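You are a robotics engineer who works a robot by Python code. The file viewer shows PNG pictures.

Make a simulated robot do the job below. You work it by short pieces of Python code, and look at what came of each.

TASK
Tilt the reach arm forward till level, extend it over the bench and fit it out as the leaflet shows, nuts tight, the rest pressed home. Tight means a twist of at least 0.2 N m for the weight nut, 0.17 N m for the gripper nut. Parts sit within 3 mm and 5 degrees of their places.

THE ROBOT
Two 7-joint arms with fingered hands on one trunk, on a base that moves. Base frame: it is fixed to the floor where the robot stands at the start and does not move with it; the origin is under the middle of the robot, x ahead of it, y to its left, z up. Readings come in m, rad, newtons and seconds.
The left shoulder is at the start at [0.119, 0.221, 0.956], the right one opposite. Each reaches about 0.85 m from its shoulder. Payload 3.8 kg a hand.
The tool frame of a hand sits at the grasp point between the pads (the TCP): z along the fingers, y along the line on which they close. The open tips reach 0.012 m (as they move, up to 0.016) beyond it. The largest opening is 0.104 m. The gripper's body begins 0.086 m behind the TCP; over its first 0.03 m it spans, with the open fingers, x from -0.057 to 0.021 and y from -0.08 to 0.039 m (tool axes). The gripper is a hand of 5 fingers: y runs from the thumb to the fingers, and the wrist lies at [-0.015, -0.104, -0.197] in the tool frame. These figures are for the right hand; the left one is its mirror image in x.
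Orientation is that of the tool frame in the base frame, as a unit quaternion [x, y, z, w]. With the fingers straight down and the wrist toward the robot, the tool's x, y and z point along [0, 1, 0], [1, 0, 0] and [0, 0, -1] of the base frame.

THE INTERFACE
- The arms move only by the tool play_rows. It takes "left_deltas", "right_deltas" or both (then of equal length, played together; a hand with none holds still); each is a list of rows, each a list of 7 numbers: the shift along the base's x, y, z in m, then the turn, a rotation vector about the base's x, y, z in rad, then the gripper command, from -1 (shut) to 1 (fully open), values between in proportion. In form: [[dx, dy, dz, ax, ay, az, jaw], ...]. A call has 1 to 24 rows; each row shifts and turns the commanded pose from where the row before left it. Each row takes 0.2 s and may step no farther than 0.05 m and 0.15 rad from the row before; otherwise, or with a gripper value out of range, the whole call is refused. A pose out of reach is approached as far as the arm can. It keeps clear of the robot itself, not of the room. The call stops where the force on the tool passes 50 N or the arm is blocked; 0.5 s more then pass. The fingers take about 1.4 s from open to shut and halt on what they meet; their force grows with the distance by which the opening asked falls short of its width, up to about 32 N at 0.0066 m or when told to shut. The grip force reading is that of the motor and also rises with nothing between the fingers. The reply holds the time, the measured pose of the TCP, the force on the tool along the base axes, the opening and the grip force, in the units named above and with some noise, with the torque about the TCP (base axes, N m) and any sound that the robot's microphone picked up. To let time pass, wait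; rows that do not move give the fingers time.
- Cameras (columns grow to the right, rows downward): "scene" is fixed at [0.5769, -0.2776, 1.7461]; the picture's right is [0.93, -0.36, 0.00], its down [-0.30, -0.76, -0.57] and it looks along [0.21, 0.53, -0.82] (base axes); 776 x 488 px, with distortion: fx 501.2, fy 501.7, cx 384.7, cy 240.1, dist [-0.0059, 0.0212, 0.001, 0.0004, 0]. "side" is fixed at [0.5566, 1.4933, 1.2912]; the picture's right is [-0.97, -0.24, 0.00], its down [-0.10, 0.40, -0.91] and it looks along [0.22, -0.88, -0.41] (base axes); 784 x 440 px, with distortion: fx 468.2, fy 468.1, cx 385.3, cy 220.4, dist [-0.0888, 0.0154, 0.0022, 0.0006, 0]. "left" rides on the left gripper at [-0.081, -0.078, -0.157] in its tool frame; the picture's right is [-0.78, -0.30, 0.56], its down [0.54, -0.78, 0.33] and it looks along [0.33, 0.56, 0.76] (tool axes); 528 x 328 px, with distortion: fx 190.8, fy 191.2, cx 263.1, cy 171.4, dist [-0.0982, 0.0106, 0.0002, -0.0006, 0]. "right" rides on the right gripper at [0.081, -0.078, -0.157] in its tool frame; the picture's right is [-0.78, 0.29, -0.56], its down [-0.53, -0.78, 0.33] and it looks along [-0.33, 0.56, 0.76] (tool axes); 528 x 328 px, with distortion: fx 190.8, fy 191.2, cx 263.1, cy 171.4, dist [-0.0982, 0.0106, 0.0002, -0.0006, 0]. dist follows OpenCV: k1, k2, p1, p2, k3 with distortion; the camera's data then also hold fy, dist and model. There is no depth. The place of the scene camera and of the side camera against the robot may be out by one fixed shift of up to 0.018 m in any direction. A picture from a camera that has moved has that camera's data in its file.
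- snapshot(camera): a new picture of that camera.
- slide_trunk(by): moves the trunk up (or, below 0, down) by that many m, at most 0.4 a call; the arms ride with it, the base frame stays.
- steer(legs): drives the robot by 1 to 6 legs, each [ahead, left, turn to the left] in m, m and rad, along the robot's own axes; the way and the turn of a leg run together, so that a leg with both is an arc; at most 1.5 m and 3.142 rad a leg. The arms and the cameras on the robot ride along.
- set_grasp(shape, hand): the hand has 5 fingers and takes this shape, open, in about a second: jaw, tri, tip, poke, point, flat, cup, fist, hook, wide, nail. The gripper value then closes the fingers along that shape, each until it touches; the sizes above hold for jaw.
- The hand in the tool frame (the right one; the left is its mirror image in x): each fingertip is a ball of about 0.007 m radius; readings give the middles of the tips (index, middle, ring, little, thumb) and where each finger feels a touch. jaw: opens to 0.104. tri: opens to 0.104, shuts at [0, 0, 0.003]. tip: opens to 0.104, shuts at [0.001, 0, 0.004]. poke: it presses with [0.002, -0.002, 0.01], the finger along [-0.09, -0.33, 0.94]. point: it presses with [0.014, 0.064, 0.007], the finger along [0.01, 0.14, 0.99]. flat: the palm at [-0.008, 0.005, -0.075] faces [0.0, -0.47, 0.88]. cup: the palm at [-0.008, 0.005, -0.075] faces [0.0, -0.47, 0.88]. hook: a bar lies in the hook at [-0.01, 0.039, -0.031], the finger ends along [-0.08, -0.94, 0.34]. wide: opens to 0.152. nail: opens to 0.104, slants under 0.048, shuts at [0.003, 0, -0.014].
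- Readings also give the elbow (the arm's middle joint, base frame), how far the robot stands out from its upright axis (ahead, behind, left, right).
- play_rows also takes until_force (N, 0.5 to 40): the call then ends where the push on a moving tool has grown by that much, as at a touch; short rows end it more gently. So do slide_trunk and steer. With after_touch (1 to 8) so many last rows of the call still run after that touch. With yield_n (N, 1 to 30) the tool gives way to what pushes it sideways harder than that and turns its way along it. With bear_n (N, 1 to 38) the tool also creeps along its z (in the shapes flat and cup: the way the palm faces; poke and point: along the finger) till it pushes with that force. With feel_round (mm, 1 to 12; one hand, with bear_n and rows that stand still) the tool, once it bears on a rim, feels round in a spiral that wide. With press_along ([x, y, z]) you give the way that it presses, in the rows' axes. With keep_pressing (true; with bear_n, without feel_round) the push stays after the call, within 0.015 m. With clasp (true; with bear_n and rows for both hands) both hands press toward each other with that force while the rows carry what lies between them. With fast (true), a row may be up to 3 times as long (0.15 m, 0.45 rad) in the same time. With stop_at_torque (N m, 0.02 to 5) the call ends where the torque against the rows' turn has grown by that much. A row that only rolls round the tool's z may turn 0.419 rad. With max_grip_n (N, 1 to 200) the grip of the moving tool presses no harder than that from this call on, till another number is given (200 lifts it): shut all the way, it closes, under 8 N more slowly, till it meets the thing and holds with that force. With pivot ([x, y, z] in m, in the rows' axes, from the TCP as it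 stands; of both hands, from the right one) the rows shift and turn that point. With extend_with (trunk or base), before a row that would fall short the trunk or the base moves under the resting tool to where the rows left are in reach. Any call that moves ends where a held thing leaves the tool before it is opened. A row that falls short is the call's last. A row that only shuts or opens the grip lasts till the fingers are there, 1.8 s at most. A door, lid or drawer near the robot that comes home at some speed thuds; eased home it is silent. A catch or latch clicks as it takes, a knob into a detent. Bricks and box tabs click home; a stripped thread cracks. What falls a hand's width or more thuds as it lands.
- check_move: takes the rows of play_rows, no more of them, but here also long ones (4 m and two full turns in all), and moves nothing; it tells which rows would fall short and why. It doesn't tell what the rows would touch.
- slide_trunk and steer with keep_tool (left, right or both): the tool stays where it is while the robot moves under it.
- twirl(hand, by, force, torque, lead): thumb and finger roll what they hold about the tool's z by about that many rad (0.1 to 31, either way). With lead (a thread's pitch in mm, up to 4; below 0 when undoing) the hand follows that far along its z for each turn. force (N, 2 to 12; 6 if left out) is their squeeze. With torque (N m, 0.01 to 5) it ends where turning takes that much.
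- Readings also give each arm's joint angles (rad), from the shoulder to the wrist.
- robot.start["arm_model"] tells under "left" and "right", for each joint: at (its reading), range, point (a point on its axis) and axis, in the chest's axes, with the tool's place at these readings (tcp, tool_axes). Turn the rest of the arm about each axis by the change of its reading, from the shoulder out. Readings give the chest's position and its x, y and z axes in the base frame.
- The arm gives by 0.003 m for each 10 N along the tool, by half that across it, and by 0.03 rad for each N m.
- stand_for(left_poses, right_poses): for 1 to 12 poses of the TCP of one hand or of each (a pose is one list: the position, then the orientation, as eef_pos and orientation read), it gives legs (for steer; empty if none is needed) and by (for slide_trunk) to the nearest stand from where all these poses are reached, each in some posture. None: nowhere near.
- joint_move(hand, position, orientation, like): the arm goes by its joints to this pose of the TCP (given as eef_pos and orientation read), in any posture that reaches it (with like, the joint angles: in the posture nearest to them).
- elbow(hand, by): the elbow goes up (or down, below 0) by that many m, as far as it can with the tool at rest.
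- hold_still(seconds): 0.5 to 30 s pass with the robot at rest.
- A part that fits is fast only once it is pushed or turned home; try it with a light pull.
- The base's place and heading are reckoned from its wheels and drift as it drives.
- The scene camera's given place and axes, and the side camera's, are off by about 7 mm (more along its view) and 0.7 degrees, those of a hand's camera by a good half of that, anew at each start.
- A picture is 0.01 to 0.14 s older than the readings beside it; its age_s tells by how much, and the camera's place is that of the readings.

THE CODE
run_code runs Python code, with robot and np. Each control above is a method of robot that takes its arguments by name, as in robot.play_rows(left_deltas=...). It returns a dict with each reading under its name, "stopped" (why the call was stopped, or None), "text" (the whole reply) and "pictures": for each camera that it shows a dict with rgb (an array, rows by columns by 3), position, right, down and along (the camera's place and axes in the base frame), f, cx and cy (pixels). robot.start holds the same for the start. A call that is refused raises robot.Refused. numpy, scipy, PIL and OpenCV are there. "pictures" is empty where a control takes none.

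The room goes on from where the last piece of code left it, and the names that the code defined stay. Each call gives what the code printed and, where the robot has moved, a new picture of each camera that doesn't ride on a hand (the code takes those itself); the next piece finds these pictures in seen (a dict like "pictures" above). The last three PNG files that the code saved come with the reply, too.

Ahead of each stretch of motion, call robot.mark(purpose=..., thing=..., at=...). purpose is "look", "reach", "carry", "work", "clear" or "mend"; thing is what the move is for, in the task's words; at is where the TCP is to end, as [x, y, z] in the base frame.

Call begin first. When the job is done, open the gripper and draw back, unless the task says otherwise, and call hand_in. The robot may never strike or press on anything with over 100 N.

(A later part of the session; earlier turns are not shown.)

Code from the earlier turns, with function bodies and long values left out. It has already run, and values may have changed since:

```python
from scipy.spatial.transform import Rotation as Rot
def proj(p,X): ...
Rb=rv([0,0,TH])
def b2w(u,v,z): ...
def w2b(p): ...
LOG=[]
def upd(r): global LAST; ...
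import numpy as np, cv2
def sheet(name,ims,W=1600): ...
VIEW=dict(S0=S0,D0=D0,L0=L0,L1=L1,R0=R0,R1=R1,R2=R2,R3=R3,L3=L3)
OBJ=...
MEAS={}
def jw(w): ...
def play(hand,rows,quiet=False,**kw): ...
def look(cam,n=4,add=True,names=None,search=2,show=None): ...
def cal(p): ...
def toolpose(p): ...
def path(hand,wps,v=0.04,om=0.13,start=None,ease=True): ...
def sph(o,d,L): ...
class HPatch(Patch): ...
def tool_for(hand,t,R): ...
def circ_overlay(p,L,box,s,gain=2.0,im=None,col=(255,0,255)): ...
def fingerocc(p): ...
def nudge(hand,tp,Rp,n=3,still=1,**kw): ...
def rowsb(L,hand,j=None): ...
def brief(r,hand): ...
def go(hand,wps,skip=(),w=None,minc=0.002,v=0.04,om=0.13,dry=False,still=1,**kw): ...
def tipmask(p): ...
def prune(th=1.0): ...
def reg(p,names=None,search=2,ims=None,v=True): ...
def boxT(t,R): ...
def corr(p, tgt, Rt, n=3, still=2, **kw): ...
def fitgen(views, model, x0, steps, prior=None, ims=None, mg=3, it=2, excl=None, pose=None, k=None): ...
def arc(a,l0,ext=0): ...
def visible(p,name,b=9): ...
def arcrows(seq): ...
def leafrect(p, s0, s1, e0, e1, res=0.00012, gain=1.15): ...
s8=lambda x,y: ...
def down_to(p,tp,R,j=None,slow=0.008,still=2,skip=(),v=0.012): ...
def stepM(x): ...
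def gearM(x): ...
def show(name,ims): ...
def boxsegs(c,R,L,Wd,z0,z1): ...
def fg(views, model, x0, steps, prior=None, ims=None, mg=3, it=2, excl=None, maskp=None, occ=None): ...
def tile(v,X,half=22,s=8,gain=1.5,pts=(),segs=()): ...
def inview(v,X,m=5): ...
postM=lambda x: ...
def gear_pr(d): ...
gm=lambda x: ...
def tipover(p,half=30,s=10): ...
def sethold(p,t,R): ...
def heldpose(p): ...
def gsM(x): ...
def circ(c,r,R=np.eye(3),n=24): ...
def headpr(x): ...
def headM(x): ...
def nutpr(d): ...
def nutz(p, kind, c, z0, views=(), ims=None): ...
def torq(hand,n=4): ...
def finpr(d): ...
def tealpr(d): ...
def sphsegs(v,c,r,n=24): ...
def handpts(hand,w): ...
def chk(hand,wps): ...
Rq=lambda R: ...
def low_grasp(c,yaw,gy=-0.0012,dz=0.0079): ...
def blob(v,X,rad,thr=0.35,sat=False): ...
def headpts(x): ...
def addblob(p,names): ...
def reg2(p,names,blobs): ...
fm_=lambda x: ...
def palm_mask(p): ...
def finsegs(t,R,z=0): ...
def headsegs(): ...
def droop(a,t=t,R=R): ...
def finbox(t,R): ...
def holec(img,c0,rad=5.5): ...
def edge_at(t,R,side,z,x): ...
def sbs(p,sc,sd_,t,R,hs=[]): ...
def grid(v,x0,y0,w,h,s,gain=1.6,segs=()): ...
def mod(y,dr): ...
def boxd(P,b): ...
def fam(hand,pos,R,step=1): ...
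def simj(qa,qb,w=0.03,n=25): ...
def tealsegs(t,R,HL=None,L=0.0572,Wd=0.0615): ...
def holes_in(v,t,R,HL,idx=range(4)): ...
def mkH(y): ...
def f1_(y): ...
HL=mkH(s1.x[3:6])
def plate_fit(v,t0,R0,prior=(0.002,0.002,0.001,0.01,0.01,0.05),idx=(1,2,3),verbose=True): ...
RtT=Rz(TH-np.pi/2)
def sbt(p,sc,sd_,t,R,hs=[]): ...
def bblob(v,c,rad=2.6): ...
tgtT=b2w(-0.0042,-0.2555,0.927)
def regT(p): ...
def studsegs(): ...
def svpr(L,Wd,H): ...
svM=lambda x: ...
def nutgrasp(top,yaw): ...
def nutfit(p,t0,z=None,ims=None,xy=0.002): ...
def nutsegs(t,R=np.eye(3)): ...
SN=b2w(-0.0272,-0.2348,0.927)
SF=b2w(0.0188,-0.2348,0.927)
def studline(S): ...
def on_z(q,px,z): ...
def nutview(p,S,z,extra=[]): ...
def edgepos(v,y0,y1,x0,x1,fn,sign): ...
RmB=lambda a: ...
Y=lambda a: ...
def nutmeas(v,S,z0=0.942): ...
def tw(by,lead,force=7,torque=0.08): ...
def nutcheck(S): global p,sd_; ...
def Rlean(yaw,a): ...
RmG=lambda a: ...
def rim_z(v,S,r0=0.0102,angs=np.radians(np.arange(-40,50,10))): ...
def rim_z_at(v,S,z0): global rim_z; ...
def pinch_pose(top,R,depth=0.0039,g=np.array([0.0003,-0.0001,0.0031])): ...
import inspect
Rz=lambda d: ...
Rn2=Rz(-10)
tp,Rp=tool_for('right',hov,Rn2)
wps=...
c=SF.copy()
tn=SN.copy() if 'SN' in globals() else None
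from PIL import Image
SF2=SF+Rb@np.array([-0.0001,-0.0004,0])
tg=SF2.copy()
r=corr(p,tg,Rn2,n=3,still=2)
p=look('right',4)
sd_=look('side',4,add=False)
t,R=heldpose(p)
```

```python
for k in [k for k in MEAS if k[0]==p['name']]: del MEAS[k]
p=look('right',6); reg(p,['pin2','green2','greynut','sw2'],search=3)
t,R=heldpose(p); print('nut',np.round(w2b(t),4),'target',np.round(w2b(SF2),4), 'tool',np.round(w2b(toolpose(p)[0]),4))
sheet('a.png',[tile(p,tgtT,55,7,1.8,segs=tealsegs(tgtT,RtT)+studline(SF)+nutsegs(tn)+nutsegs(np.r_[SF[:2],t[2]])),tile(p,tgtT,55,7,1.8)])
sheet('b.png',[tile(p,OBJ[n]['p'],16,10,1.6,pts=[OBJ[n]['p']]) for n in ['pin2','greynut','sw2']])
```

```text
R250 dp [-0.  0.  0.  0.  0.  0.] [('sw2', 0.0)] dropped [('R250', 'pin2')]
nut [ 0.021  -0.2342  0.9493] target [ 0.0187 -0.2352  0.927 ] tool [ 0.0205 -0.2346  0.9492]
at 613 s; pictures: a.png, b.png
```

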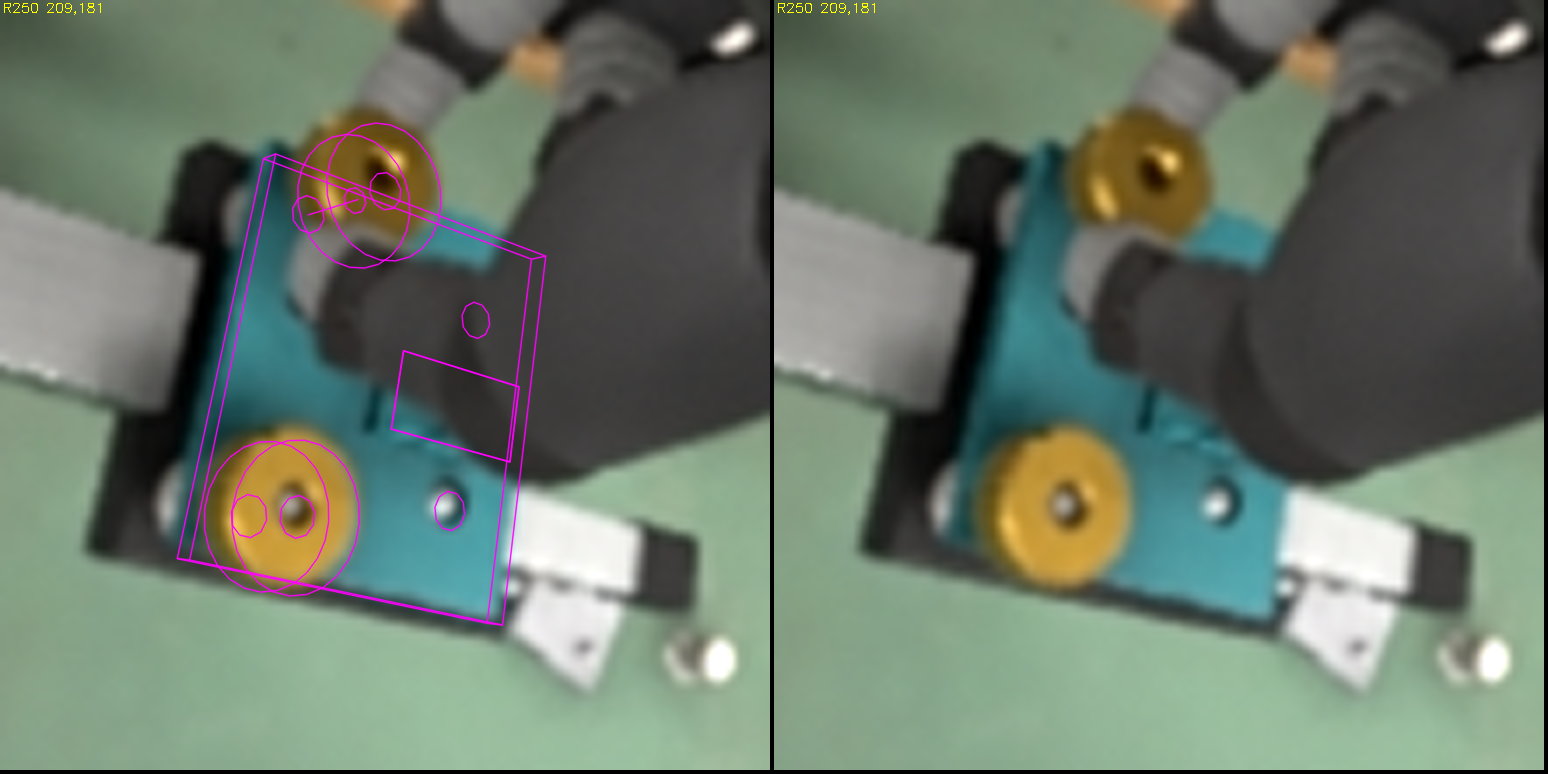

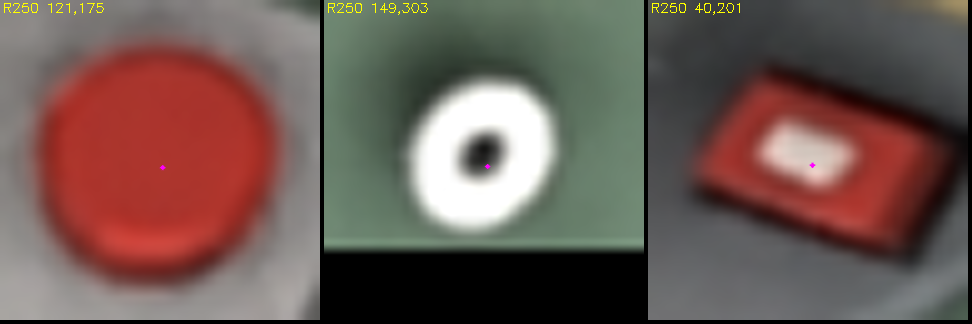

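```python
import cv2
from scipy.optimize import least_squares
from scipy.ndimage import map_coordinates as mc
pA=VIEW['R246']; 
def patch_shift(vA,vB,X,rad=0.008,n=17,srch=3):
    qa,qb=cal(vA),cal(vB); g=np.linspace(-rad,rad,n)
    P=np.array([X+Rb@np.array([a,b,0]) for a in g for b in g])
    A=np.array([proj(qa,x) for x in P]); B=np.array([proj(qb,x) for x in P])
    ia=np.asarray(vA['rgb'],float); ib=np.asarray(vB['rgb'],float)
    sa=np.stack([mc(ia[...,c],[A[:,1],A[:,0]],order=3,mode='nearest') for c in range(3)],1); sa=sa-sa.mean(0); sa/=np.linalg.norm(sa)
    from scipy.ndimage import spline_filter
    fb=[spline_filter(ib[...,c],3) for c in range(3)]
    def f(d):
        sb=np.stack([mc(fb[c],[B[:,1]+d[1],B[:,0]+d[0]],order=3,prefilter=False,mode='nearest') for c in range(3)],1); sb=sb-sb.mean(0); sb/=np.linalg.norm(sb); return (sb-sa).ravel()
    best=min(((np.sum(f((a,b))**2),a,b) for a in range(-srch,srch+1) for b in range(-srch,srch+1)))
    s=least_squares(f,np.array(best[1:],float),diff_step=None,x_scale=1.0,jac='3-point')
    return s.x,1-s.cost
def dupose(v,pts,px,sp=0.002,sr=0.003,sig=0.15):
    q0=cal(v); tt=toolpose(v)[0]
    def mk(x):
        q=dict(q0); Rr=Rot.from_rotvec(x[3:]).as_matrix()
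        q['position']=tt+Rr@(np.array(q0['position'])-tt)+x[:3]
        for k in('right','down','along'): q[k]=Rr@np.array(q0[k])
        return q
    def f(x): q=mk(x); return np.r_[np.concatenate([(proj(q,X)-m)/sig for X,m in zip(pts,px)]),x[:3]/sp,x[3:]/sr]
    s=least_squares(f,np.zeros(6),x_scale=1e-3); return s.x,mk(s.x),np.round(f(s.x)[:-6]*sig,2)
pvN=tgtT+RtT@np.r_[HL[2][:2],0]; pvF=tgtT+RtT@np.r_[HL[3][:2],0]; print(w2b(pvN),w2b(pvF))
if w2b(pvN)[0]>w2b(pvF)[0]: pvN,pvF=pvF,pvN
F={'nutN':(tn,0.008),'pivN':(pvN,0.006),'pin':(OBJ['pin2']['p'],0.014),'greynut':(OBJ['greynut']['p'],0.012),'sw':(OBJ['sw2']['p'],0.012),'headcorner':(b2w(0.028,-0.222,0.913),0.007)}
pts=[];px=[]
for k,(X,rad) in F.items():
    d,c=patch_shift(pA,p,X,rad); print(k,np.round(d,2),round(c,3),np.round(proj(cal(p),X),1))
    if c>0.93: pts.append(X); px.append(proj(cal(p),X)+d)
x,qq,e=dupose(p,pts,px); print(np.round(Rb.T@x[:3]*1e3,2),np.round(Rb.T@x[3:]*1e3,1),e)
print('nut',np.round(w2b(t+x[:3]),4),'target',np.round(w2b(SF2),4))
```

```text
[ 0.0113 -0.2706  0.927 ] [-0.0197 -0.2706  0.927 ]
nutN [-1.04 -1.53] 0.946 [251.  254.3]
pivN [-1.1  -1.41] 0.971 [272.8 253.5]
pin [-0.36 -1.39] 0.99 [136.8 191.3]
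greynut [-0.4  -1.16] 0.993 [164.9 319.1]
sw [ 0.32 -1.04] 0.994 [ 56. 217.]
headcorner [-1.01 -1.18] 0.996 [238.7 202.3]
[-1.33 -0.85  1.29] [ 0.9 -1.  -0. ] [-0.09 -0.08  0.04  0.06 -0.02 -0.05  0.02 -0.09 -0.06  0.06  0.14  0.14]
nut [ 0.0197 -0.235   0.9506] target [ 0.0187 -0.2352  0.927 ]
at 613 s; pictures: none, as the robot has not moved
```

```python
rows=rowsb([(-0.0009,-0.0002,-0.0003),(0,0,-0.0012)]+[(0,0,-0.0012)]*7,'right',-1)
r=play('right',rows,until_force=3)
T0=torq('right',2)
pB=look('right',4,add=False); sd_=look('side',4,add=False)
def local(v,F=F,ref=pA,thr=0.93):
    pts=[];px=[]
    for k,(X,rad) in F.items():
        u=proj(cal(v),X)
        if not(8<u[0]<520 and 8<u[1]<322): continue
        d,c=patch_shift(ref,v,X,rad)
        if c>thr: pts.append(X); px.append(u+d)
    x,qq,e=dupose(v,pts,px); print(len(pts),'pts',np.round(Rb.T@x[:3]*1e3,2),np.round(Rb.T@x[3:]*1e3,1),'rms',np.round(np.sqrt(np.mean(e**2)),2))
    return x,qq
x,qq=local(pB); t,R=heldpose(pB); print('nut',np.round(w2b(t+x[:3]),4),'target',np.round(w2b(SF2),4))
sheet('a.png',[tile(pB,t,28,13,1.8,segs=nutsegs(t)),tile(sd_,t,14,24,1.4)])
```

```text
right t 615.7 STOP stopped in row 9 (right hand): the force on the tool changed by as much as was asked; the  | b [ 0.0175 -0.2358  0.9438] yaw -9.9 z [ 0.001 -0.004 -1.   ] F [ 0.5 -3.1  2.5]  T [-0.03 -0.07 -0.02] w 0.0163 g 14.4 tips [[0.9, 14.3, 3.1], [1.4, -14.7, 2.0]] elb [-0.34 -0.45  1.12] q [ 1.57  1.04 -1.38  1.86  0.96 -1.3   1.04]
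   > right_touch: [[0.0009, 0.0094, 0.0043], -, -, -, [0.001, -0.0099, 0.0013]]
Tz [0.01, -0.04] mean [-0.015 -0.005 -0.015] F [-1.6 -2.4  1.5] t 616.5 g 13.6
6 pts [-0.29 -0.27  0.15] [-0.5 -0.2 -0.8] rms 0.12
nut [ 0.0187 -0.2356  0.9445] target [ 0.0187 -0.2352  0.927 ]
at 617 s; pictures: scene, side, a.png
```

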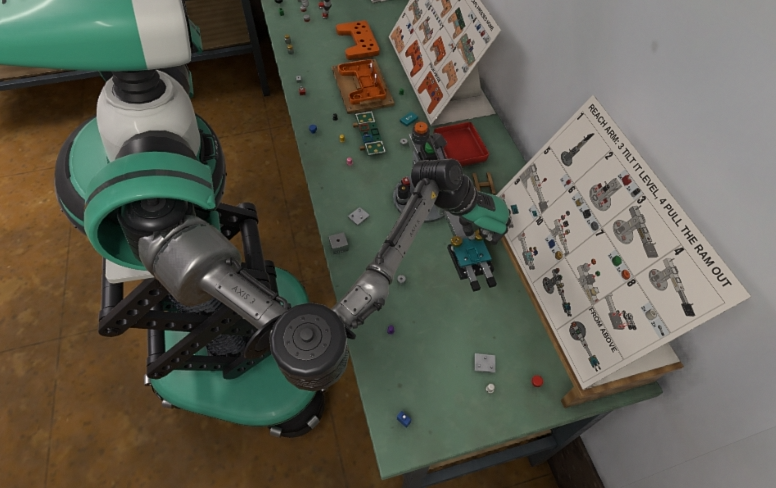

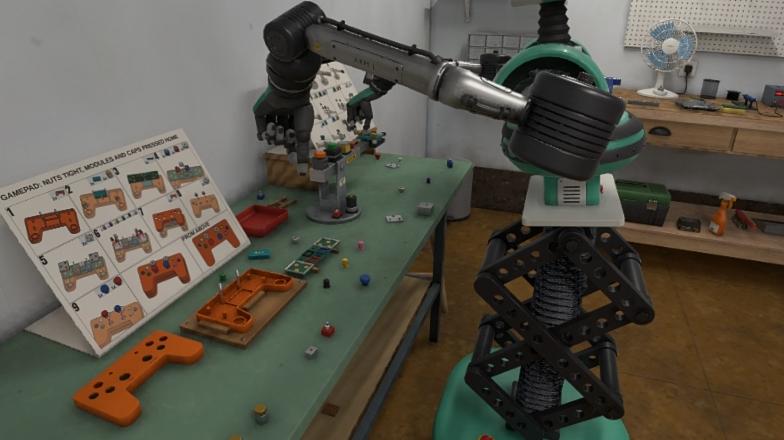

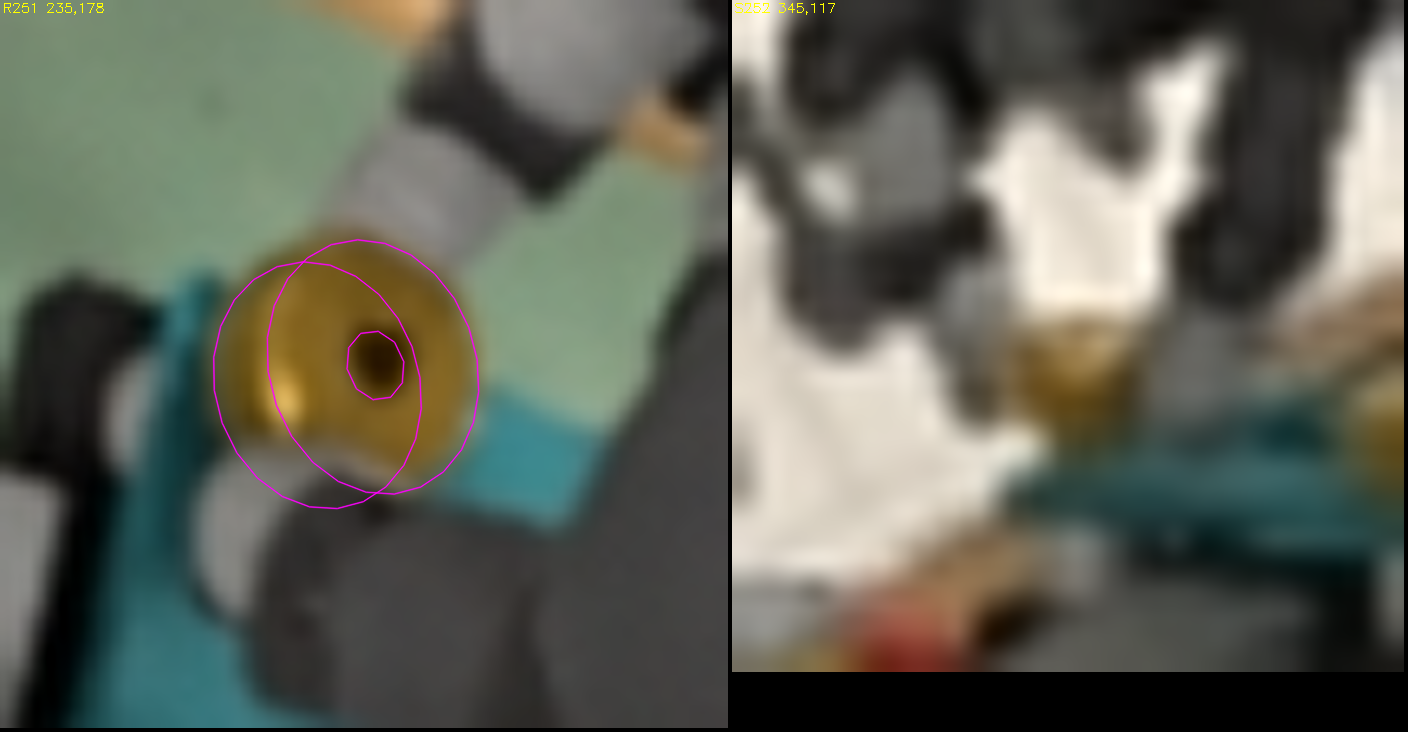

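```python
robot.mark(purpose='work',thing='second brass gripper nut',at=[float(x) for x in np.r_[SF[:2],0.9405]])
r=robot.twirl(hand='right',by=21.0,force=7,lead=1.0); upd(r); brief(r,'right'); print('stopped:',r['stopped'])
pB=look('right',4,add=False); sd_=look('side',4,add=False)
x,qq=local(pB); print('tool',np.round(w2b(toolpose(pB)[0]+x[:3]),4))
t=SF2.copy(); t[2]=0.941
sheet('a.png',[tile(pB,t,28,13,1.8,segs=nutsegs(t-x[:3])),tile(sd_,t,14,24,1.4)])
```

```text
right t 670.0  | b [ 0.0181 -0.2349  0.9394] yaw -10.3 z [ 0.001 -0.001 -1.   ] F [-0.4 -0.8 -0.6]  T [ 0.01 -0.02 -0.03] w 0.0267 g 0.0 tips [[5.5, 18.0, 3.6], [-3.4, -18.7, 3.3]] elb [-0.33 -0.45  1.12] q [ 1.57  1.03 -1.38  1.86  0.95 -1.3   1.05]
   > fingers rolled: 20.996
   > strokes: 27
stopped: None
5 pts [-0.47  0.42  0.75] [0.8 0.4 0.3] rms 0.12
tool [ 0.0189 -0.2351  0.9409]
at 670 s; pictures: scene, side, a.png
```

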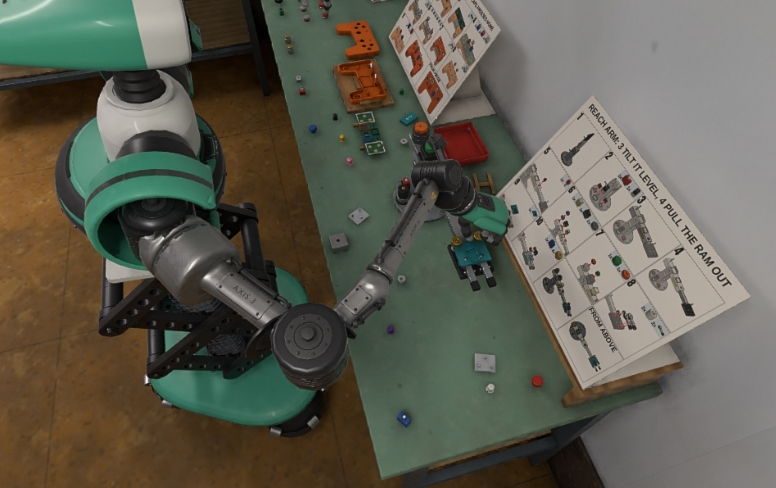

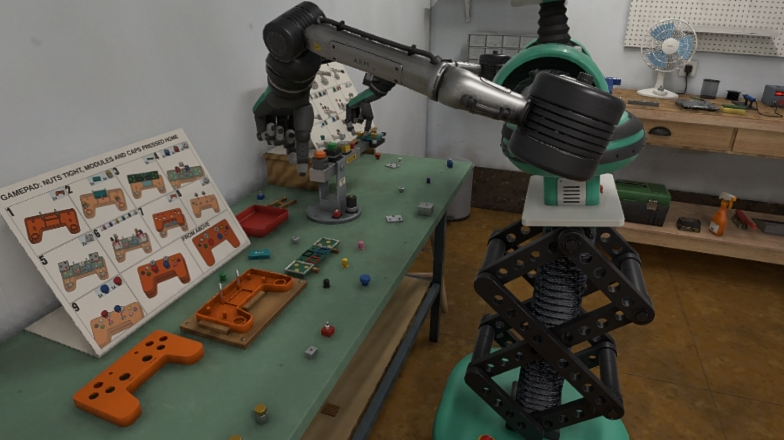

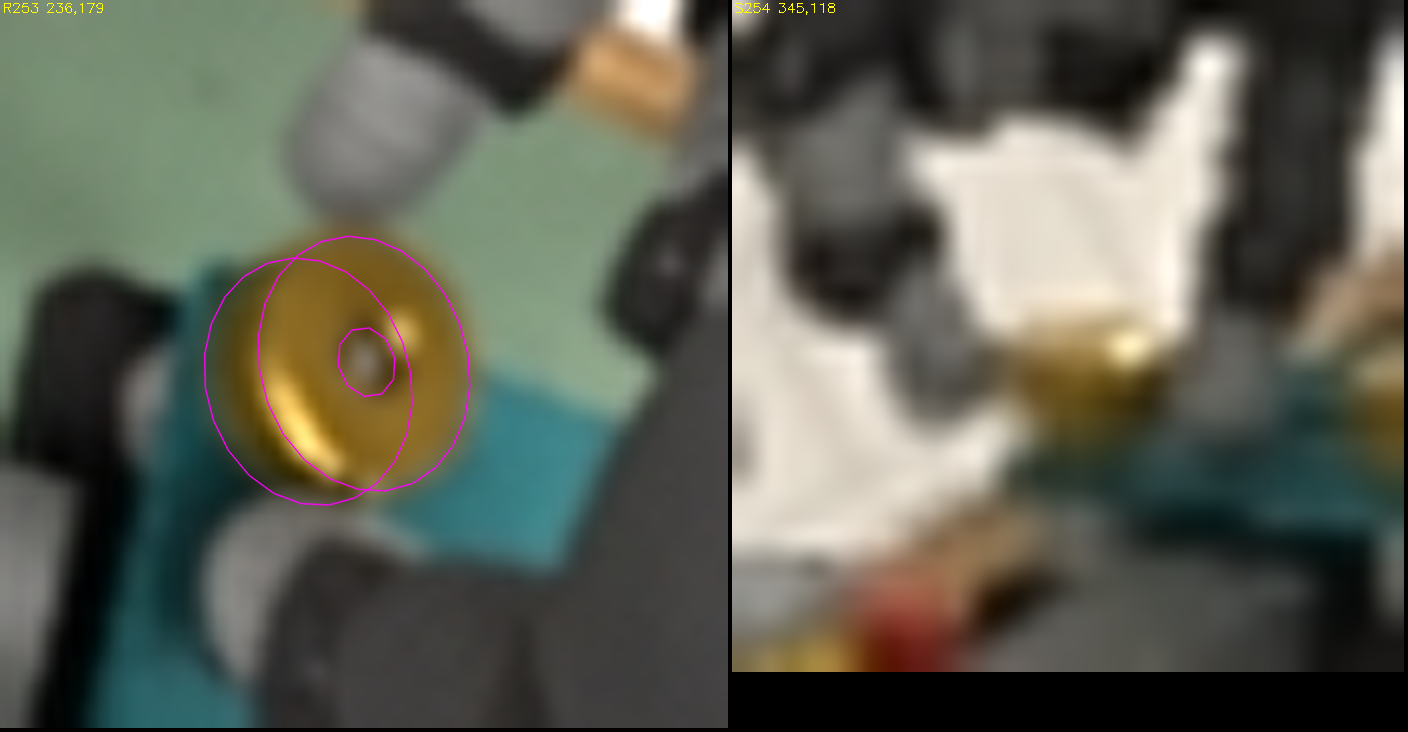

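```python
pB0=pB
r=robot.twirl(hand='right',by=4.7,force=7,lead=0.4); upd(r); brief(r,'right'); print('stopped:',r['stopped'])
pB=look('right',4,add=False); sd_=look('side',4,add=False)
x0_=x.copy(); x,qq=local(pB); print('tool',np.round(w2b(toolpose(pB)[0]+x[:3]),4))
sheet('a.png',[tile(pB0,t,28,13,1.8,segs=nutsegs(t-x0_[:3])),tile(pB,t,28,13,1.8,segs=nutsegs(t-x[:3]))])
```

```text
right t 683.0 STOP it turns too hard, or the strokes slip, at about 0.32 N m | b [ 0.0178 -0.2345  0.9395] yaw -10.3 z [ 0.001 -0.001 -1.   ] F [-0.3 -0.3 -1. ] Fm [-0.1  1.1  0.2] T [-0.06 -0.02  0.02] w 0.0222 g 0.0 tips [[6.5, 15.0, 3.7], [-4.0, -15.9, 2.7]] elb [-0.33 -0.45  1.12] q [ 1.57  1.03 -1.38  1.86  0.95 -1.3   1.06]
   > fingers rolled: 4.992
   > strokes: 5
   > stopped: it turns too hard, or the strokes slip, at about 0.32 N m
stopped: it turns too hard, or the strokes slip, at about 0.32 N m
4 pts [-0.58  0.4   1.08] [ 0.7 -0.6 -0.1] rms 0.1
tool [ 0.0185 -0.2348  0.9412]
at 683 s; pictures: scene, side, a.png
```

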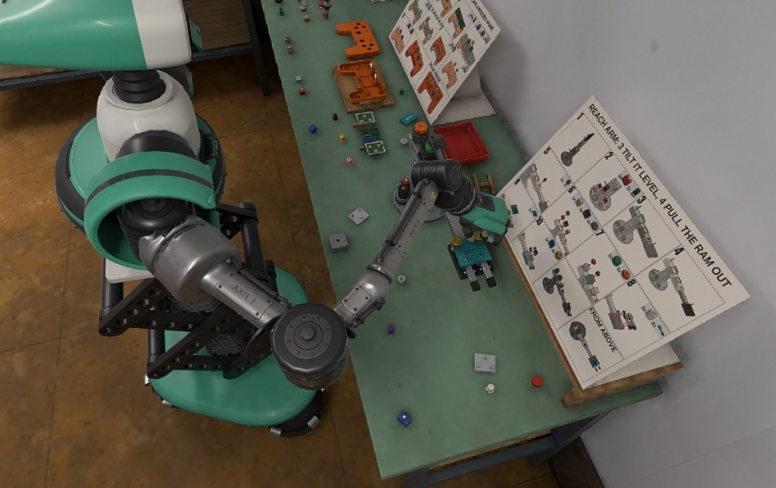

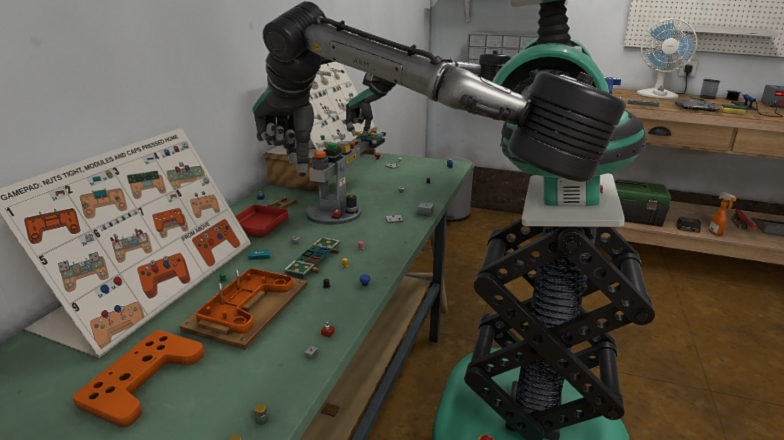

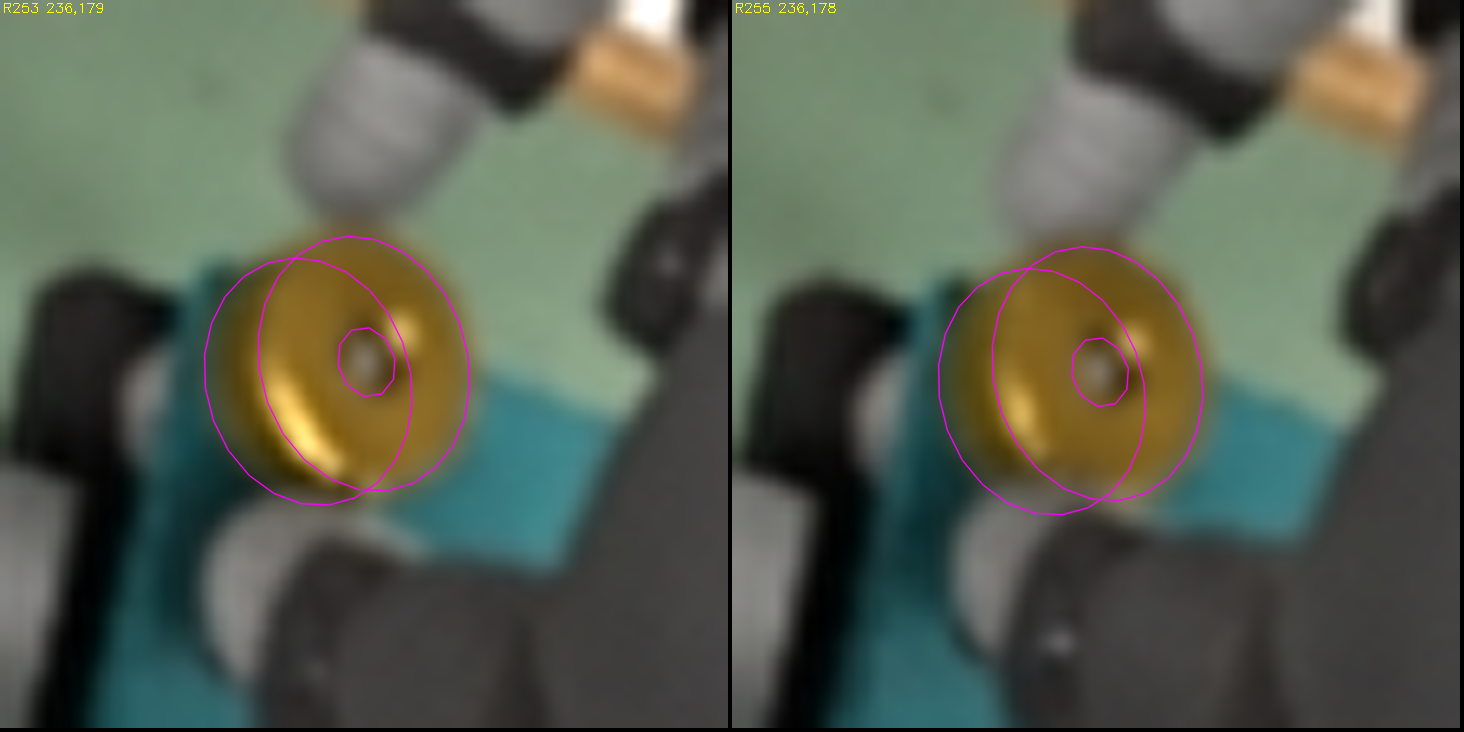

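```python
r=play('right',rowsb([(-0.0001,-0.0003,-0.0004),(0,0,0)],'right',jw(0.026)))
r=play('right',[[0,0,0,0,0,0,-1]],max_grip_n=200)
Tz0=torq('right',4)
```

```text
right t 683.8  | b [ 0.0185 -0.2345  0.9391] yaw -10.3 z [-0.    -0.003 -1.   ] F [-0.4 -0.8  3. ]  T [ 0.04  0.07 -0.02] w 0.028 g 0.0 tips [[0.0, 20.2, 3.7], [-0.4, -21.3, 3.5]] elb [-0.33 -0.45  1.12] q [ 1.56  1.03 -1.38  1.85  0.95 -1.3   1.06]
right t 684.9  | b [ 0.0178 -0.2348  0.9402] yaw -10.3 z [ 0.001 -0.001 -1.   ] F [ 1.8 -1.5  1.9] Fm [-0.2 -0.4  2.8] T [0.02 0.05 0.03] w 0.0054 g 0.4 tips [[0.3, 10.4, 5.1], [-0.1, -14.6, 3.1]] elb [-0.33 -0.45  1.12] q [ 1.57  1.04 -1.38  1.85  0.96 -1.3   1.05]
   > right_touch: [[0.0008, 0.0095, 0.0049], -, -, -, [0.0001, -0.0097, 0.0029]]
right t 686.6 STOP stopped in row 1 (right hand): the held thing left the tool; the commanded pose is now the | b [ 0.0215 -0.2401  0.9403] yaw -10.8 z [ 0.002 -0.014 -1.   ] F [-0.4  0.2  0.8] Fm [ 8.6 -6.3  1.5] T [ 0.01  0.03 -0.01] w 0.0021 g 31.8 tips [[8.1, -25.4, -11.9], [0.4, 17.3, -10.0]] elb [-0.33 -0.45  1.12] q [ 1.56  1.03 -1.38  1.84  0.94 -1.3   1.05]
Tz [-0.03, -0.01, 0.08, 0.06] mean [0.035 0.005 0.025] F [-3.5  0.8  3.4] t 688.0 g 31.8
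at 688 s; pictures: scene, side
```

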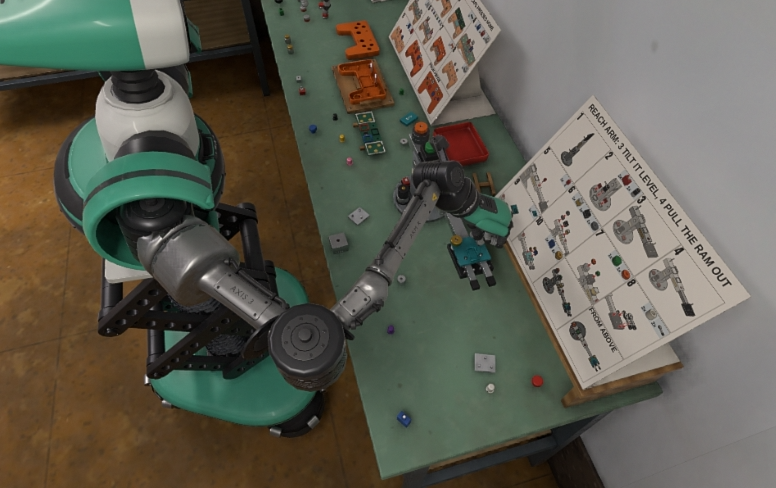

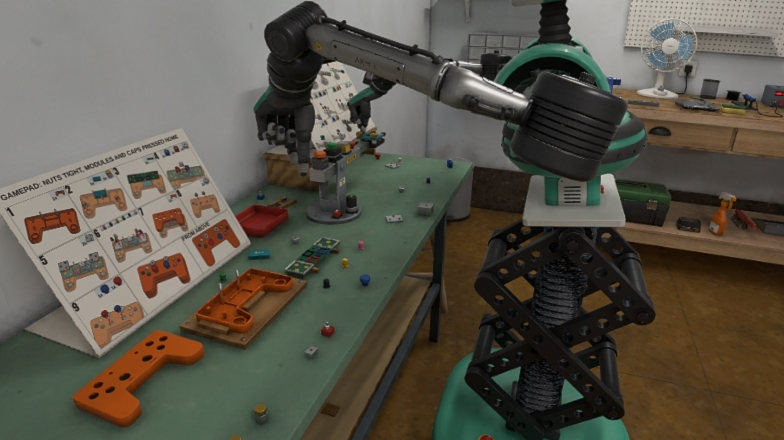

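```python
pB=look('right',4,add=False); sd_=look('side',4,add=False); sc_=look('scene',4,add=False)
for l in LOG[-6:]:
    print([x for x in l.split('\n') if x.startswith(('time_s','right_eef_pos','right_wrist_force','right_mean','right_gripper_width','right_finger','right_touch','heard'))])
sheet('a.png',[tile(pB,t,55,7,1.8,segs=nutsegs(t)),tile(sd_,t,24,16,1.4)])
sheet('b.png',[tile(sc_,t,30,12,1.6)])
```

```text
['time_s: 683.8', 'right_eef_pos: [0.9611, 0.1709, 0.9391]', 'right_wrist_force: [-0.5, -0.8, 3.0]', 'right_gripper_width: 0.028', 'right_finger_force: 0.0', 'right_fingertips: [[0.0, 0.0202, 0.0037], [-0.0079, -0.0038, -0.0471], [-0.0243, -0.0074, -0.0544], [-0.0363, -0.0083, -0.0622], [-0.0004, -0.0213, 0.0035]]']
['time_s: 684.9', 'right_eef_pos: [0.9604, 0.1706, 0.9402]', 'right_wrist_force: [1.6, -1.7, 1.9]', 'right_mean force: [-0.28, -0.36, 2.82]', 'right_gripper_width: 0.0054', 'right_finger_force: 0.4', 'right_fingertips: [[0.0003, 0.0104, 0.0051], [-0.0089, -0.0033, -0.0464], [-0.0243, -0.0074, -0.0544], [-0.0363, -0.0083, -0.0622], [-0.0001, -0.0146, 0.0031]]', 'right_touch: [[0.0008, 0.0095, 0.0049], -, -, -, [0.0001, -0.0097, 0.0029]]']
['time_s: 685.6', 'right_eef_pos: [0.9601, 0.1723, 0.9404]', 'right_wrist_force: [0.9, 0.9, 1.3]', 'right_mean force: [-0.74, -0.72, 4.3]', 'right_gripper_width: 0.0032', 'right_finger_force: 32.1', 'right_fingertips: [[0.0, 0.0103, 0.0055], [-0.0089, -0.0033, -0.0514], [-0.0243, -0.0072, -0.0596], [-0.0362, -0.0078, -0.0658], [-0.0021, -0.0096, 0.0016]]', 'right_touch: [[0.0015, 0.0102, 0.0049], -, -, -, [-0.0023, -0.0083, 0.002]]']
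['time_s: 686.6', 'right_eef_pos: [0.9635, 0.165, 0.9403]', 'right_wrist_force: [-0.4, 0.2, 0.8]', 'right_mean force: [7.87, -7.22, 1.52]', 'right_gripper_width: 0.0021', 'right_finger_force: 31.8', 'right_fingertips: [[0.0081, -0.0254, -0.0119], [-0.0088, -0.0011, -0.0571], [-0.0251, -0.0049, -0.0642], [-0.0356, -0.0065, -0.0697], [0.0004, 0.0173, -0.01]]']
['time_s: 687.5', 'right_eef_pos: [0.9632, 0.162, 0.94]', 'right_wrist_force: [-6.3, 0.9, 4.2]', 'right_mean force: [-0.19, 0.05, 0.06]', 'right_gripper_width: 0.0001', 'right_finger_force: 0.1', 'right_fingertips: [[0.0058, -0.0203, -0.0086], [-0.0089, -0.0031, -0.0534], [-0.0248, -0.0063, -0.0594], [-0.0365, -0.0083, -0.0661], [-0.004, 0.0098, -0.0053]]', 'right_touch: [[0.0074, -0.0156, -0.0044], -, -, -, -]']
['time_s: 688.0', 'right_eef_pos: [0.962, 0.1629, 0.9436]', 'right_wrist_force: [-8.1, 1.2, 7.2]', 'right_mean force: [-6.8, 0.24, 6.36]', 'right_gripper_width: 0.0001', 'right_finger_force: 31.8', 'right_fingertips: [[0.0044, -0.0162, -0.0047], [-0.0093, -0.0042, -0.0472], [-0.0245, -0.0075, -0.055], [-0.0363, -0.0075, -0.0615], [-0.0064, -0.004, 0.0019]]', 'right_touch: [[0.0064, -0.0123, -0.0015], -, -, -, [0.0002, -0.008, -0.0052]]']
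at 688 s; pictures: a.png, b.png
```

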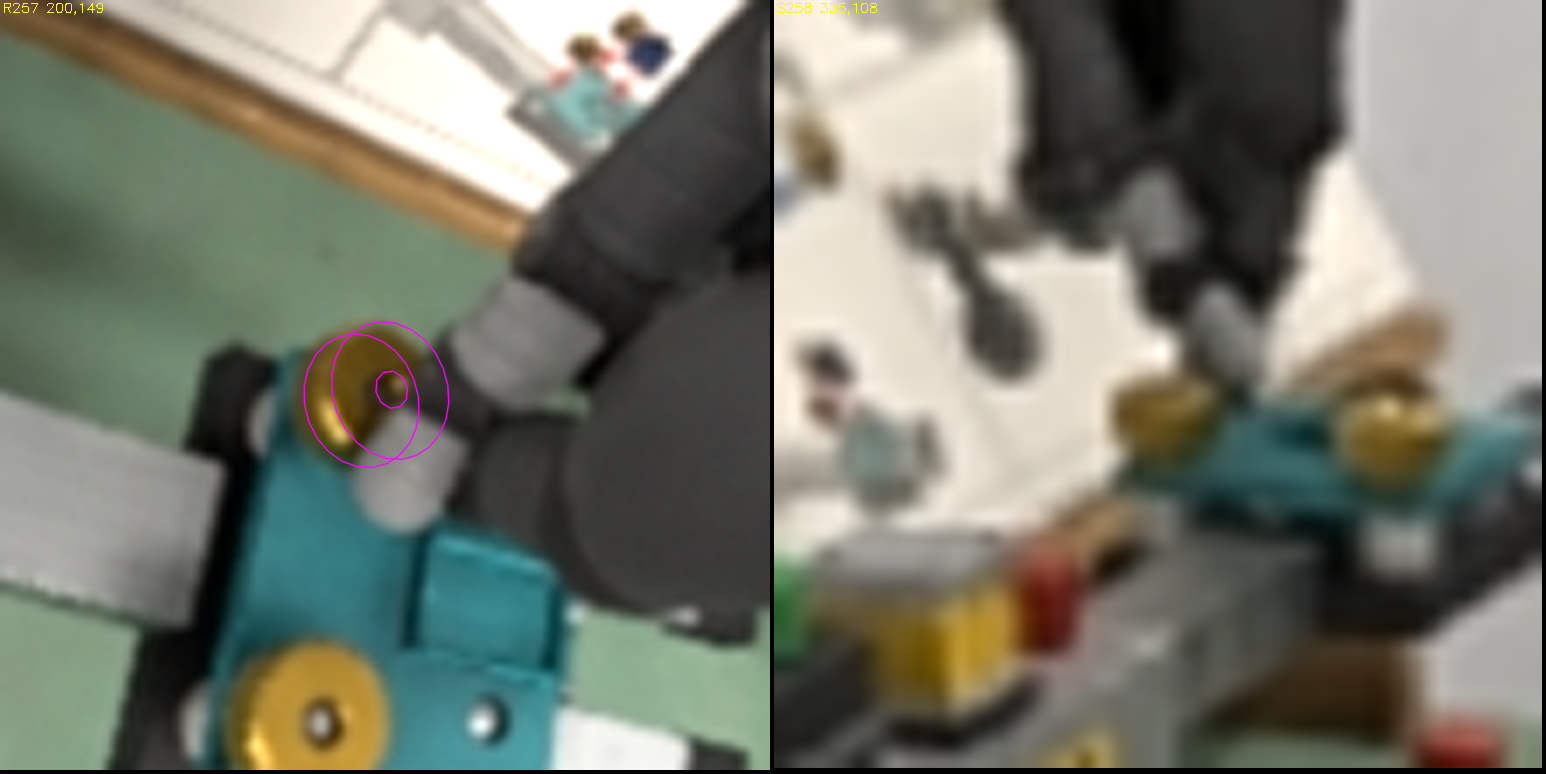

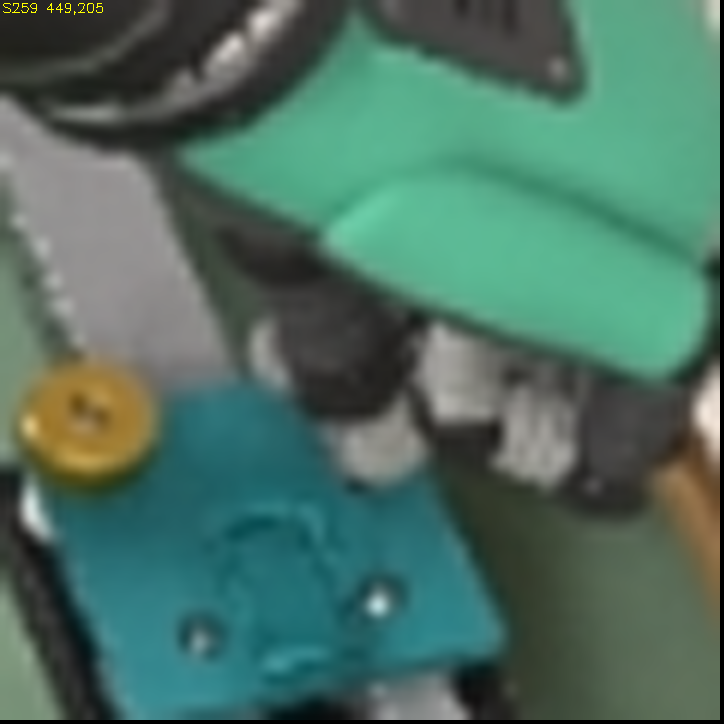

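```python
import re,ast
def pl(l):
    d={}
    for x in l.split('\n'):
        if ': ' in x:
            k,v=x.split(': ',1); d[k]=v
    return d
for l in LOG[-75:]:
    d=pl(l)
    try: tt=float(d['time_s'])
    except: continue
    if tt<565 or 606<tt<680: continue
    P=np.array(ast.literal_eval(d['right_eef_pos'])); q=ast.literal_eval(d['right_orientation']); R=Rot.from_quat(q).as_matrix(); y=R[:,1]@Rb
    tips=np.array(ast.literal_eval(d['right_fingertips']))[[0,4]]*1e3
    print(tt,np.round(w2b(P),4),'yaw %.0f'%np.degrees(np.arctan2(y[1],y[0])),'F',np.round(np.array(ast.literal_eval(d.get('right_mean force',d['right_wrist_force'])))@R,1),'Tz',ast.literal_eval(d['right_ft_torque'])[2],'w',d['right_gripper_width'],'g',d['right_finger_force'],np.round(tips,1).tolist(),d.get('right_touch','').replace(', -, -, -,',''))
```

```text
566.1 [-0.0199 -0.2223  0.9506] yaw -15 F [-0.2  0.3 -1.1] Tz -0.01 w 0.0001 g 14.2 [[2.6, 2.5, 4.0], [0.5, -6.3, 2.7]] 
570.8 [-0.027  -0.2341  0.9602] yaw 62 F [ 0.3 -0.   0. ] Tz 0.04 w 0.0339 g 0.1 [[0.3, 23.2, 3.9], [0.2, -23.1, 3.6]] 
572.5 [-0.0279 -0.2334  0.9415] yaw 62 F [-0.   0.1  0.1] Tz 0.05 w 0.0266 g 0.2 [[0.0, 21.7, 4.8], [0.2, -21.8, 3.0]] 
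574.9 [-0.0288 -0.2338  0.9403] yaw 62 F [1.4 1.2 0.1] Tz 0.03 w 0.0131 g 32.2 [[1.3, 13.0, 3.2], [0.6, -14.4, 1.3]] [[-0.0002, 0.0103, 0.0045] [0.0005, -0.0102, 0.0024]]
575.2 [-0.0288 -0.2338  0.9403] yaw 62 F [1.2 1.1 0.1] Tz 0.02 w 0.0131 g 32.3 [[1.3, 13.0, 3.2], [0.6, -14.4, 1.3]] [[0.0, 0.0109, 0.0038] [-0.0003, -0.0108, 0.0023]]
575.5 [-0.0288 -0.2338  0.9403] yaw 62 F [1.4 1.3 0.3] Tz 0.01 w 0.0131 g 31.8 [[1.3, 13.0, 3.2], [0.6, -14.4, 1.3]] [[0.0006, 0.0101, 0.0038] [0.0008, -0.0098, 0.0023]]
575.8 [-0.0288 -0.2338  0.9403] yaw 62 F [1.2 1.3 0.4] Tz 0.04 w 0.0131 g 32.5 [[1.3, 13.0, 3.2], [0.6, -14.4, 1.3]] [[0.0005, 0.0097, 0.0038] [0.0006, -0.0095, 0.0022]]
576.1 [-0.0288 -0.2338  0.9403] yaw 62 F [ 1.   1.2 -0.1] Tz 0.03 w 0.0131 g 31.7 [[1.3, 13.0, 3.2], [0.6, -14.4, 1.3]] [[-0.0002, 0.0096, 0.0043] [0.0009, -0.0103, 0.0022]]
582.2 [-0.0285 -0.2337  0.9407] yaw 28 F [-0.8 -1.7  1. ] Tz 0.2 w 0.0123 g 31.8 [[1.3, 13.0, 3.2], [-1.3, -14.9, 2.5]] [[0.0002, 0.0089, 0.0033] [-0.0005, -0.0105, 0.0018]]
582.5 [-0.0282 -0.2342  0.9408] yaw 28 F [-0.  -0.7  1.2] Tz 0.23 w 0.0123 g 32.1 [[1.3, 13.0, 3.2], [1.2, -15.4, 1.5]] [[0.0012, 0.0092, 0.0048] [0.0012, -0.0116, 0.0014]]
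582.8 [-0.0283 -0.2342  0.9408] yaw 28 F [-0.5 -0.9  2. ] Tz 0.22 w 0.0123 g 31.5 [[1.3, 13.0, 3.2], [1.2, -15.4, 1.5]] [[-0.0001, 0.0088, 0.0042] [0.0004, -0.011, 0.0023]]
583.1 [-0.0283 -0.2341  0.9408] yaw 28 F [-0.3 -1.2  1.9] Tz 0.18 w 0.0123 g 32.2 [[1.3, 13.0, 3.2], [1.2, -15.4, 1.5]] [[0.0001, 0.0093, 0.0039] [0.0012, -0.0112, 0.0016]]
583.4 [-0.0283 -0.2341  0.9408] yaw 28 F [-0.3 -1.3  1.7] Tz 0.19 w 0.0123 g 32.2 [[1.3, 13.0, 3.2], [1.2, -15.4, 1.5]] [[0.0009, 0.0094, 0.0037] [0.0008, -0.0111, 0.0028]]
585.0 [-0.0207 -0.2281  0.9429] yaw 22 F [ 2.9 11.5  2.7] Tz -0.02 w 0.0102 g 31.2 [[2.1, 2.8, 1.6], [11.9, 13.3, -8.3]] [[0.0029, 0.0039, -0.0019] -]
585.6 [-0.0207 -0.228   0.9432] yaw 22 F [ 3.2 11.1  2.3] Tz -0.08 w 0.0065 g 32.2 [[2.1, 2.8, 1.6], [11.9, 13.3, -8.3]] [[0.0034, 0.0025, -0.002] -]
586.3 [-0.0198 -0.2274  0.9439] yaw 22 F [ 2.8 10.8  1.8] Tz -0.01 w 0.0046 g 31.6 [[1.3, 3.1, 2.4], [11.6, 13.1, -6.5]] [[0.0029, 0.0023, -0.0006] -]
586.6 [-0.0198 -0.2275  0.9438] yaw 22 F [ 3.4 11.2  1.5] Tz -0.06 w 0.004 g 31.8 [[1.3, 3.1, 2.4], [11.6, 13.1, -6.5]] [[0.004, 0.0025, -0.0006] -]
586.9 [-0.0198 -0.2275  0.9438] yaw 22 F [ 3.2 11.   2.2] Tz 0.01 w 0.0041 g 32.1 [[1.3, 3.1, 2.4], [11.6, 13.1, -6.5]] [[0.0024, 0.002, -0.0011] -]
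587.2 [-0.0198 -0.2275  0.9439] yaw 22 F [ 3.  10.9  1.3] Tz 0.0 w 0.0041 g 31.6 [[1.3, 3.1, 2.4], [11.6, 13.1, -6.5]] [[0.0022, 0.0013, -0.0006] -]
589.6 [-0.0231 -0.23    0.9607] yaw 22 F [-0.4 -0.9  0.1] Tz 0.01 w 0.0299 g 0.1 [[-0.2, 21.6, 3.7], [0.8, -22.9, 3.2]] 
591.6 [-0.028  -0.234   0.9396] yaw 44 F [-0.4 -0.2  0.7] Tz 0.03 w 0.0299 g 0.1 [[-0.2, 21.6, 3.7], [0.4, -23.5, 3.0]] 
591.9 [-0.0279 -0.2341  0.9396] yaw 44 F [-0.1  0.2  0.1] Tz -0.03 w 0.0299 g 0.0 [[-0.2, 21.6, 3.7], [0.4, -23.5, 3.0]] 
592.2 [-0.0278 -0.2341  0.9397] yaw 44 F [ 0.2 -0.3  0.1] Tz 0.01 w 0.0299 g 0.0 [[-0.2, 21.6, 3.7], [0.4, -23.5, 3.0]] 
592.5 [-0.0277 -0.2341  0.9393] yaw 44 F [ 0.1 -0.5 -0. ] Tz -0.01 w 0.0299 g 0.0 [[-0.2, 21.6, 3.7], [0.4, -23.5, 3.0]] 
592.8 [-0.0278 -0.2341  0.9393] yaw 44 F [-0.4  0.3 -0.4] Tz 0.0 w 0.0299 g 0.1 [[-0.2, 21.6, 3.7], [0.4, -23.5, 3.0]] 
593.1 [-0.0278 -0.234   0.9393] yaw 44 F [0.5 0.3 0.1] Tz 0.03 w 0.0299 g 0.1 [[-0.2, 21.6, 3.7], [0.4, -23.5, 3.0]] 
595.3 [-0.0296 -0.2335  0.9406] yaw 44 F [ 3.9 -1.3 -0.1] Tz 0.01 w 0.0179 g 32.0 [[2.9, 10.9, 2.0], [0.4, -14.9, 0.9]] [[0.002, 0.0082, 0.0015] [-0.0008, -0.0106, 0.0017]]
598.4 [-0.0237 -0.2231  0.9415] yaw 30 F [ 5.2 11.1  2.9] Tz -0.02 w 0.0065 g 31.9 [[2.9, 0.0, -0.1], [12.0, 11.6, -6.1]] [[0.0038, 0.0004, -0.0018] -]
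598.7 [-0.0233 -0.2227  0.9416] yaw 30 F [ 4.8 10.9  3.4] Tz -0.04 w 0.0056 g 32.5 [[2.9, 0.0, -0.1], [11.6, 10.8, -6.3]] [[0.0032, -0.0011, -0.0024] -]
599.0 [-0.0233 -0.2227  0.9415] yaw 30 F [ 4.8 10.4  3.4] Tz -0.03 w 0.0056 g 32.0 [[2.9, 0.0, -0.1], [11.6, 10.8, -6.3]] [[0.0029, 0.0002, -0.002] -]
599.3 [-0.0233 -0.2227  0.9415] yaw 30 F [ 4.4 10.4  3.5] Tz 0.0 w 0.0057 g 32.7 [[2.9, 0.0, -0.1], [11.6, 10.8, -6.3]] [[0.0023, -0.0009, -0.0022] -]
599.6 [-0.0233 -0.2227  0.9415] yaw 30 F [ 4.9 10.8  3.2] Tz -0.02 w 0.0057 g 32.4 [[2.9, 0.0, -0.1], [11.6, 10.8, -6.3]] [[0.0034, -0.0003, -0.002] -]
601.5 [-0.0235 -0.224   0.965 ] yaw 29 F [-0.1  0.5  0.7] Tz 0.0 w 0.0339 g 0.1 [[-0.3, 23.7, 3.9], [-0.5, -25.2, 3.1]] 
604.8 [-0.0171 -0.541   0.8227] yaw -0 F [0.2 0.1 0.2] Tz 0.0 w 0.0341 g 0.1 [[-0.3, 23.7, 3.9], [-0.5, -25.2, 3.1]] 
683.0 [ 0.0178 -0.2345  0.9395] yaw -10 F [ 1.  -0.3 -0.2] Tz 0.02 w 0.0222 g 0.0 [[6.5, 15.0, 3.7], [-4.0, -15.9, 2.7]] 
683.8 [ 0.0185 -0.2345  0.9391] yaw -10 F [-0.9 -0.3 -3. ] Tz -0.02 w 0.028 g 0.0 [[0.0, 20.2, 3.7], [-0.4, -21.3, 3.5]] 
684.9 [ 0.0178 -0.2348  0.9402] yaw -10 F [-0.4 -0.2 -2.8] Tz 0.03 w 0.0054 g 0.4 [[0.3, 10.4, 5.1], [-0.1, -14.6, 3.1]] [[0.0008, 0.0095, 0.0049] [0.0001, -0.0097, 0.0029]]
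685.6 [ 0.0173 -0.2332  0.9404] yaw -10 F [-0.9 -0.5 -4.3] Tz -0.03 w 0.0032 g 32.1 [[0.0, 10.3, 5.5], [-2.1, -9.6, 1.6]] [[0.0015, 0.0102, 0.0049] [-0.0023, -0.0083, 0.002]]
686.6 [ 0.0215 -0.2401  0.9403] yaw -11 F [-4.6  9.6 -1.4] Tz -0.01 w 0.0021 g 31.8 [[8.1, -25.4, -11.9], [0.4, 17.3, -10.0]] 
687.5 [ 0.0215 -0.2431  0.94  ] yaw -11 F [-0.  -0.2 -0.1] Tz 0.08 w 0.0001 g 0.1 [[5.8, -20.3, -8.6], [-4.0, 9.8, -5.3]] [[0.0074, -0.0156, -0.0044] -]
688.0 [ 0.0202 -0.2423  0.9436] yaw -11 F [-1.8 -6.5 -6.4] Tz 0.06 w 0.0001 g 31.8 [[4.4, -16.2, -4.7], [-6.4, -4.0, 1.9]] [[0.0064, -0.0123, -0.0015] [0.0002, -0.008, -0.0052]]
at 688 s; pictures: none, as the robot has not moved
```

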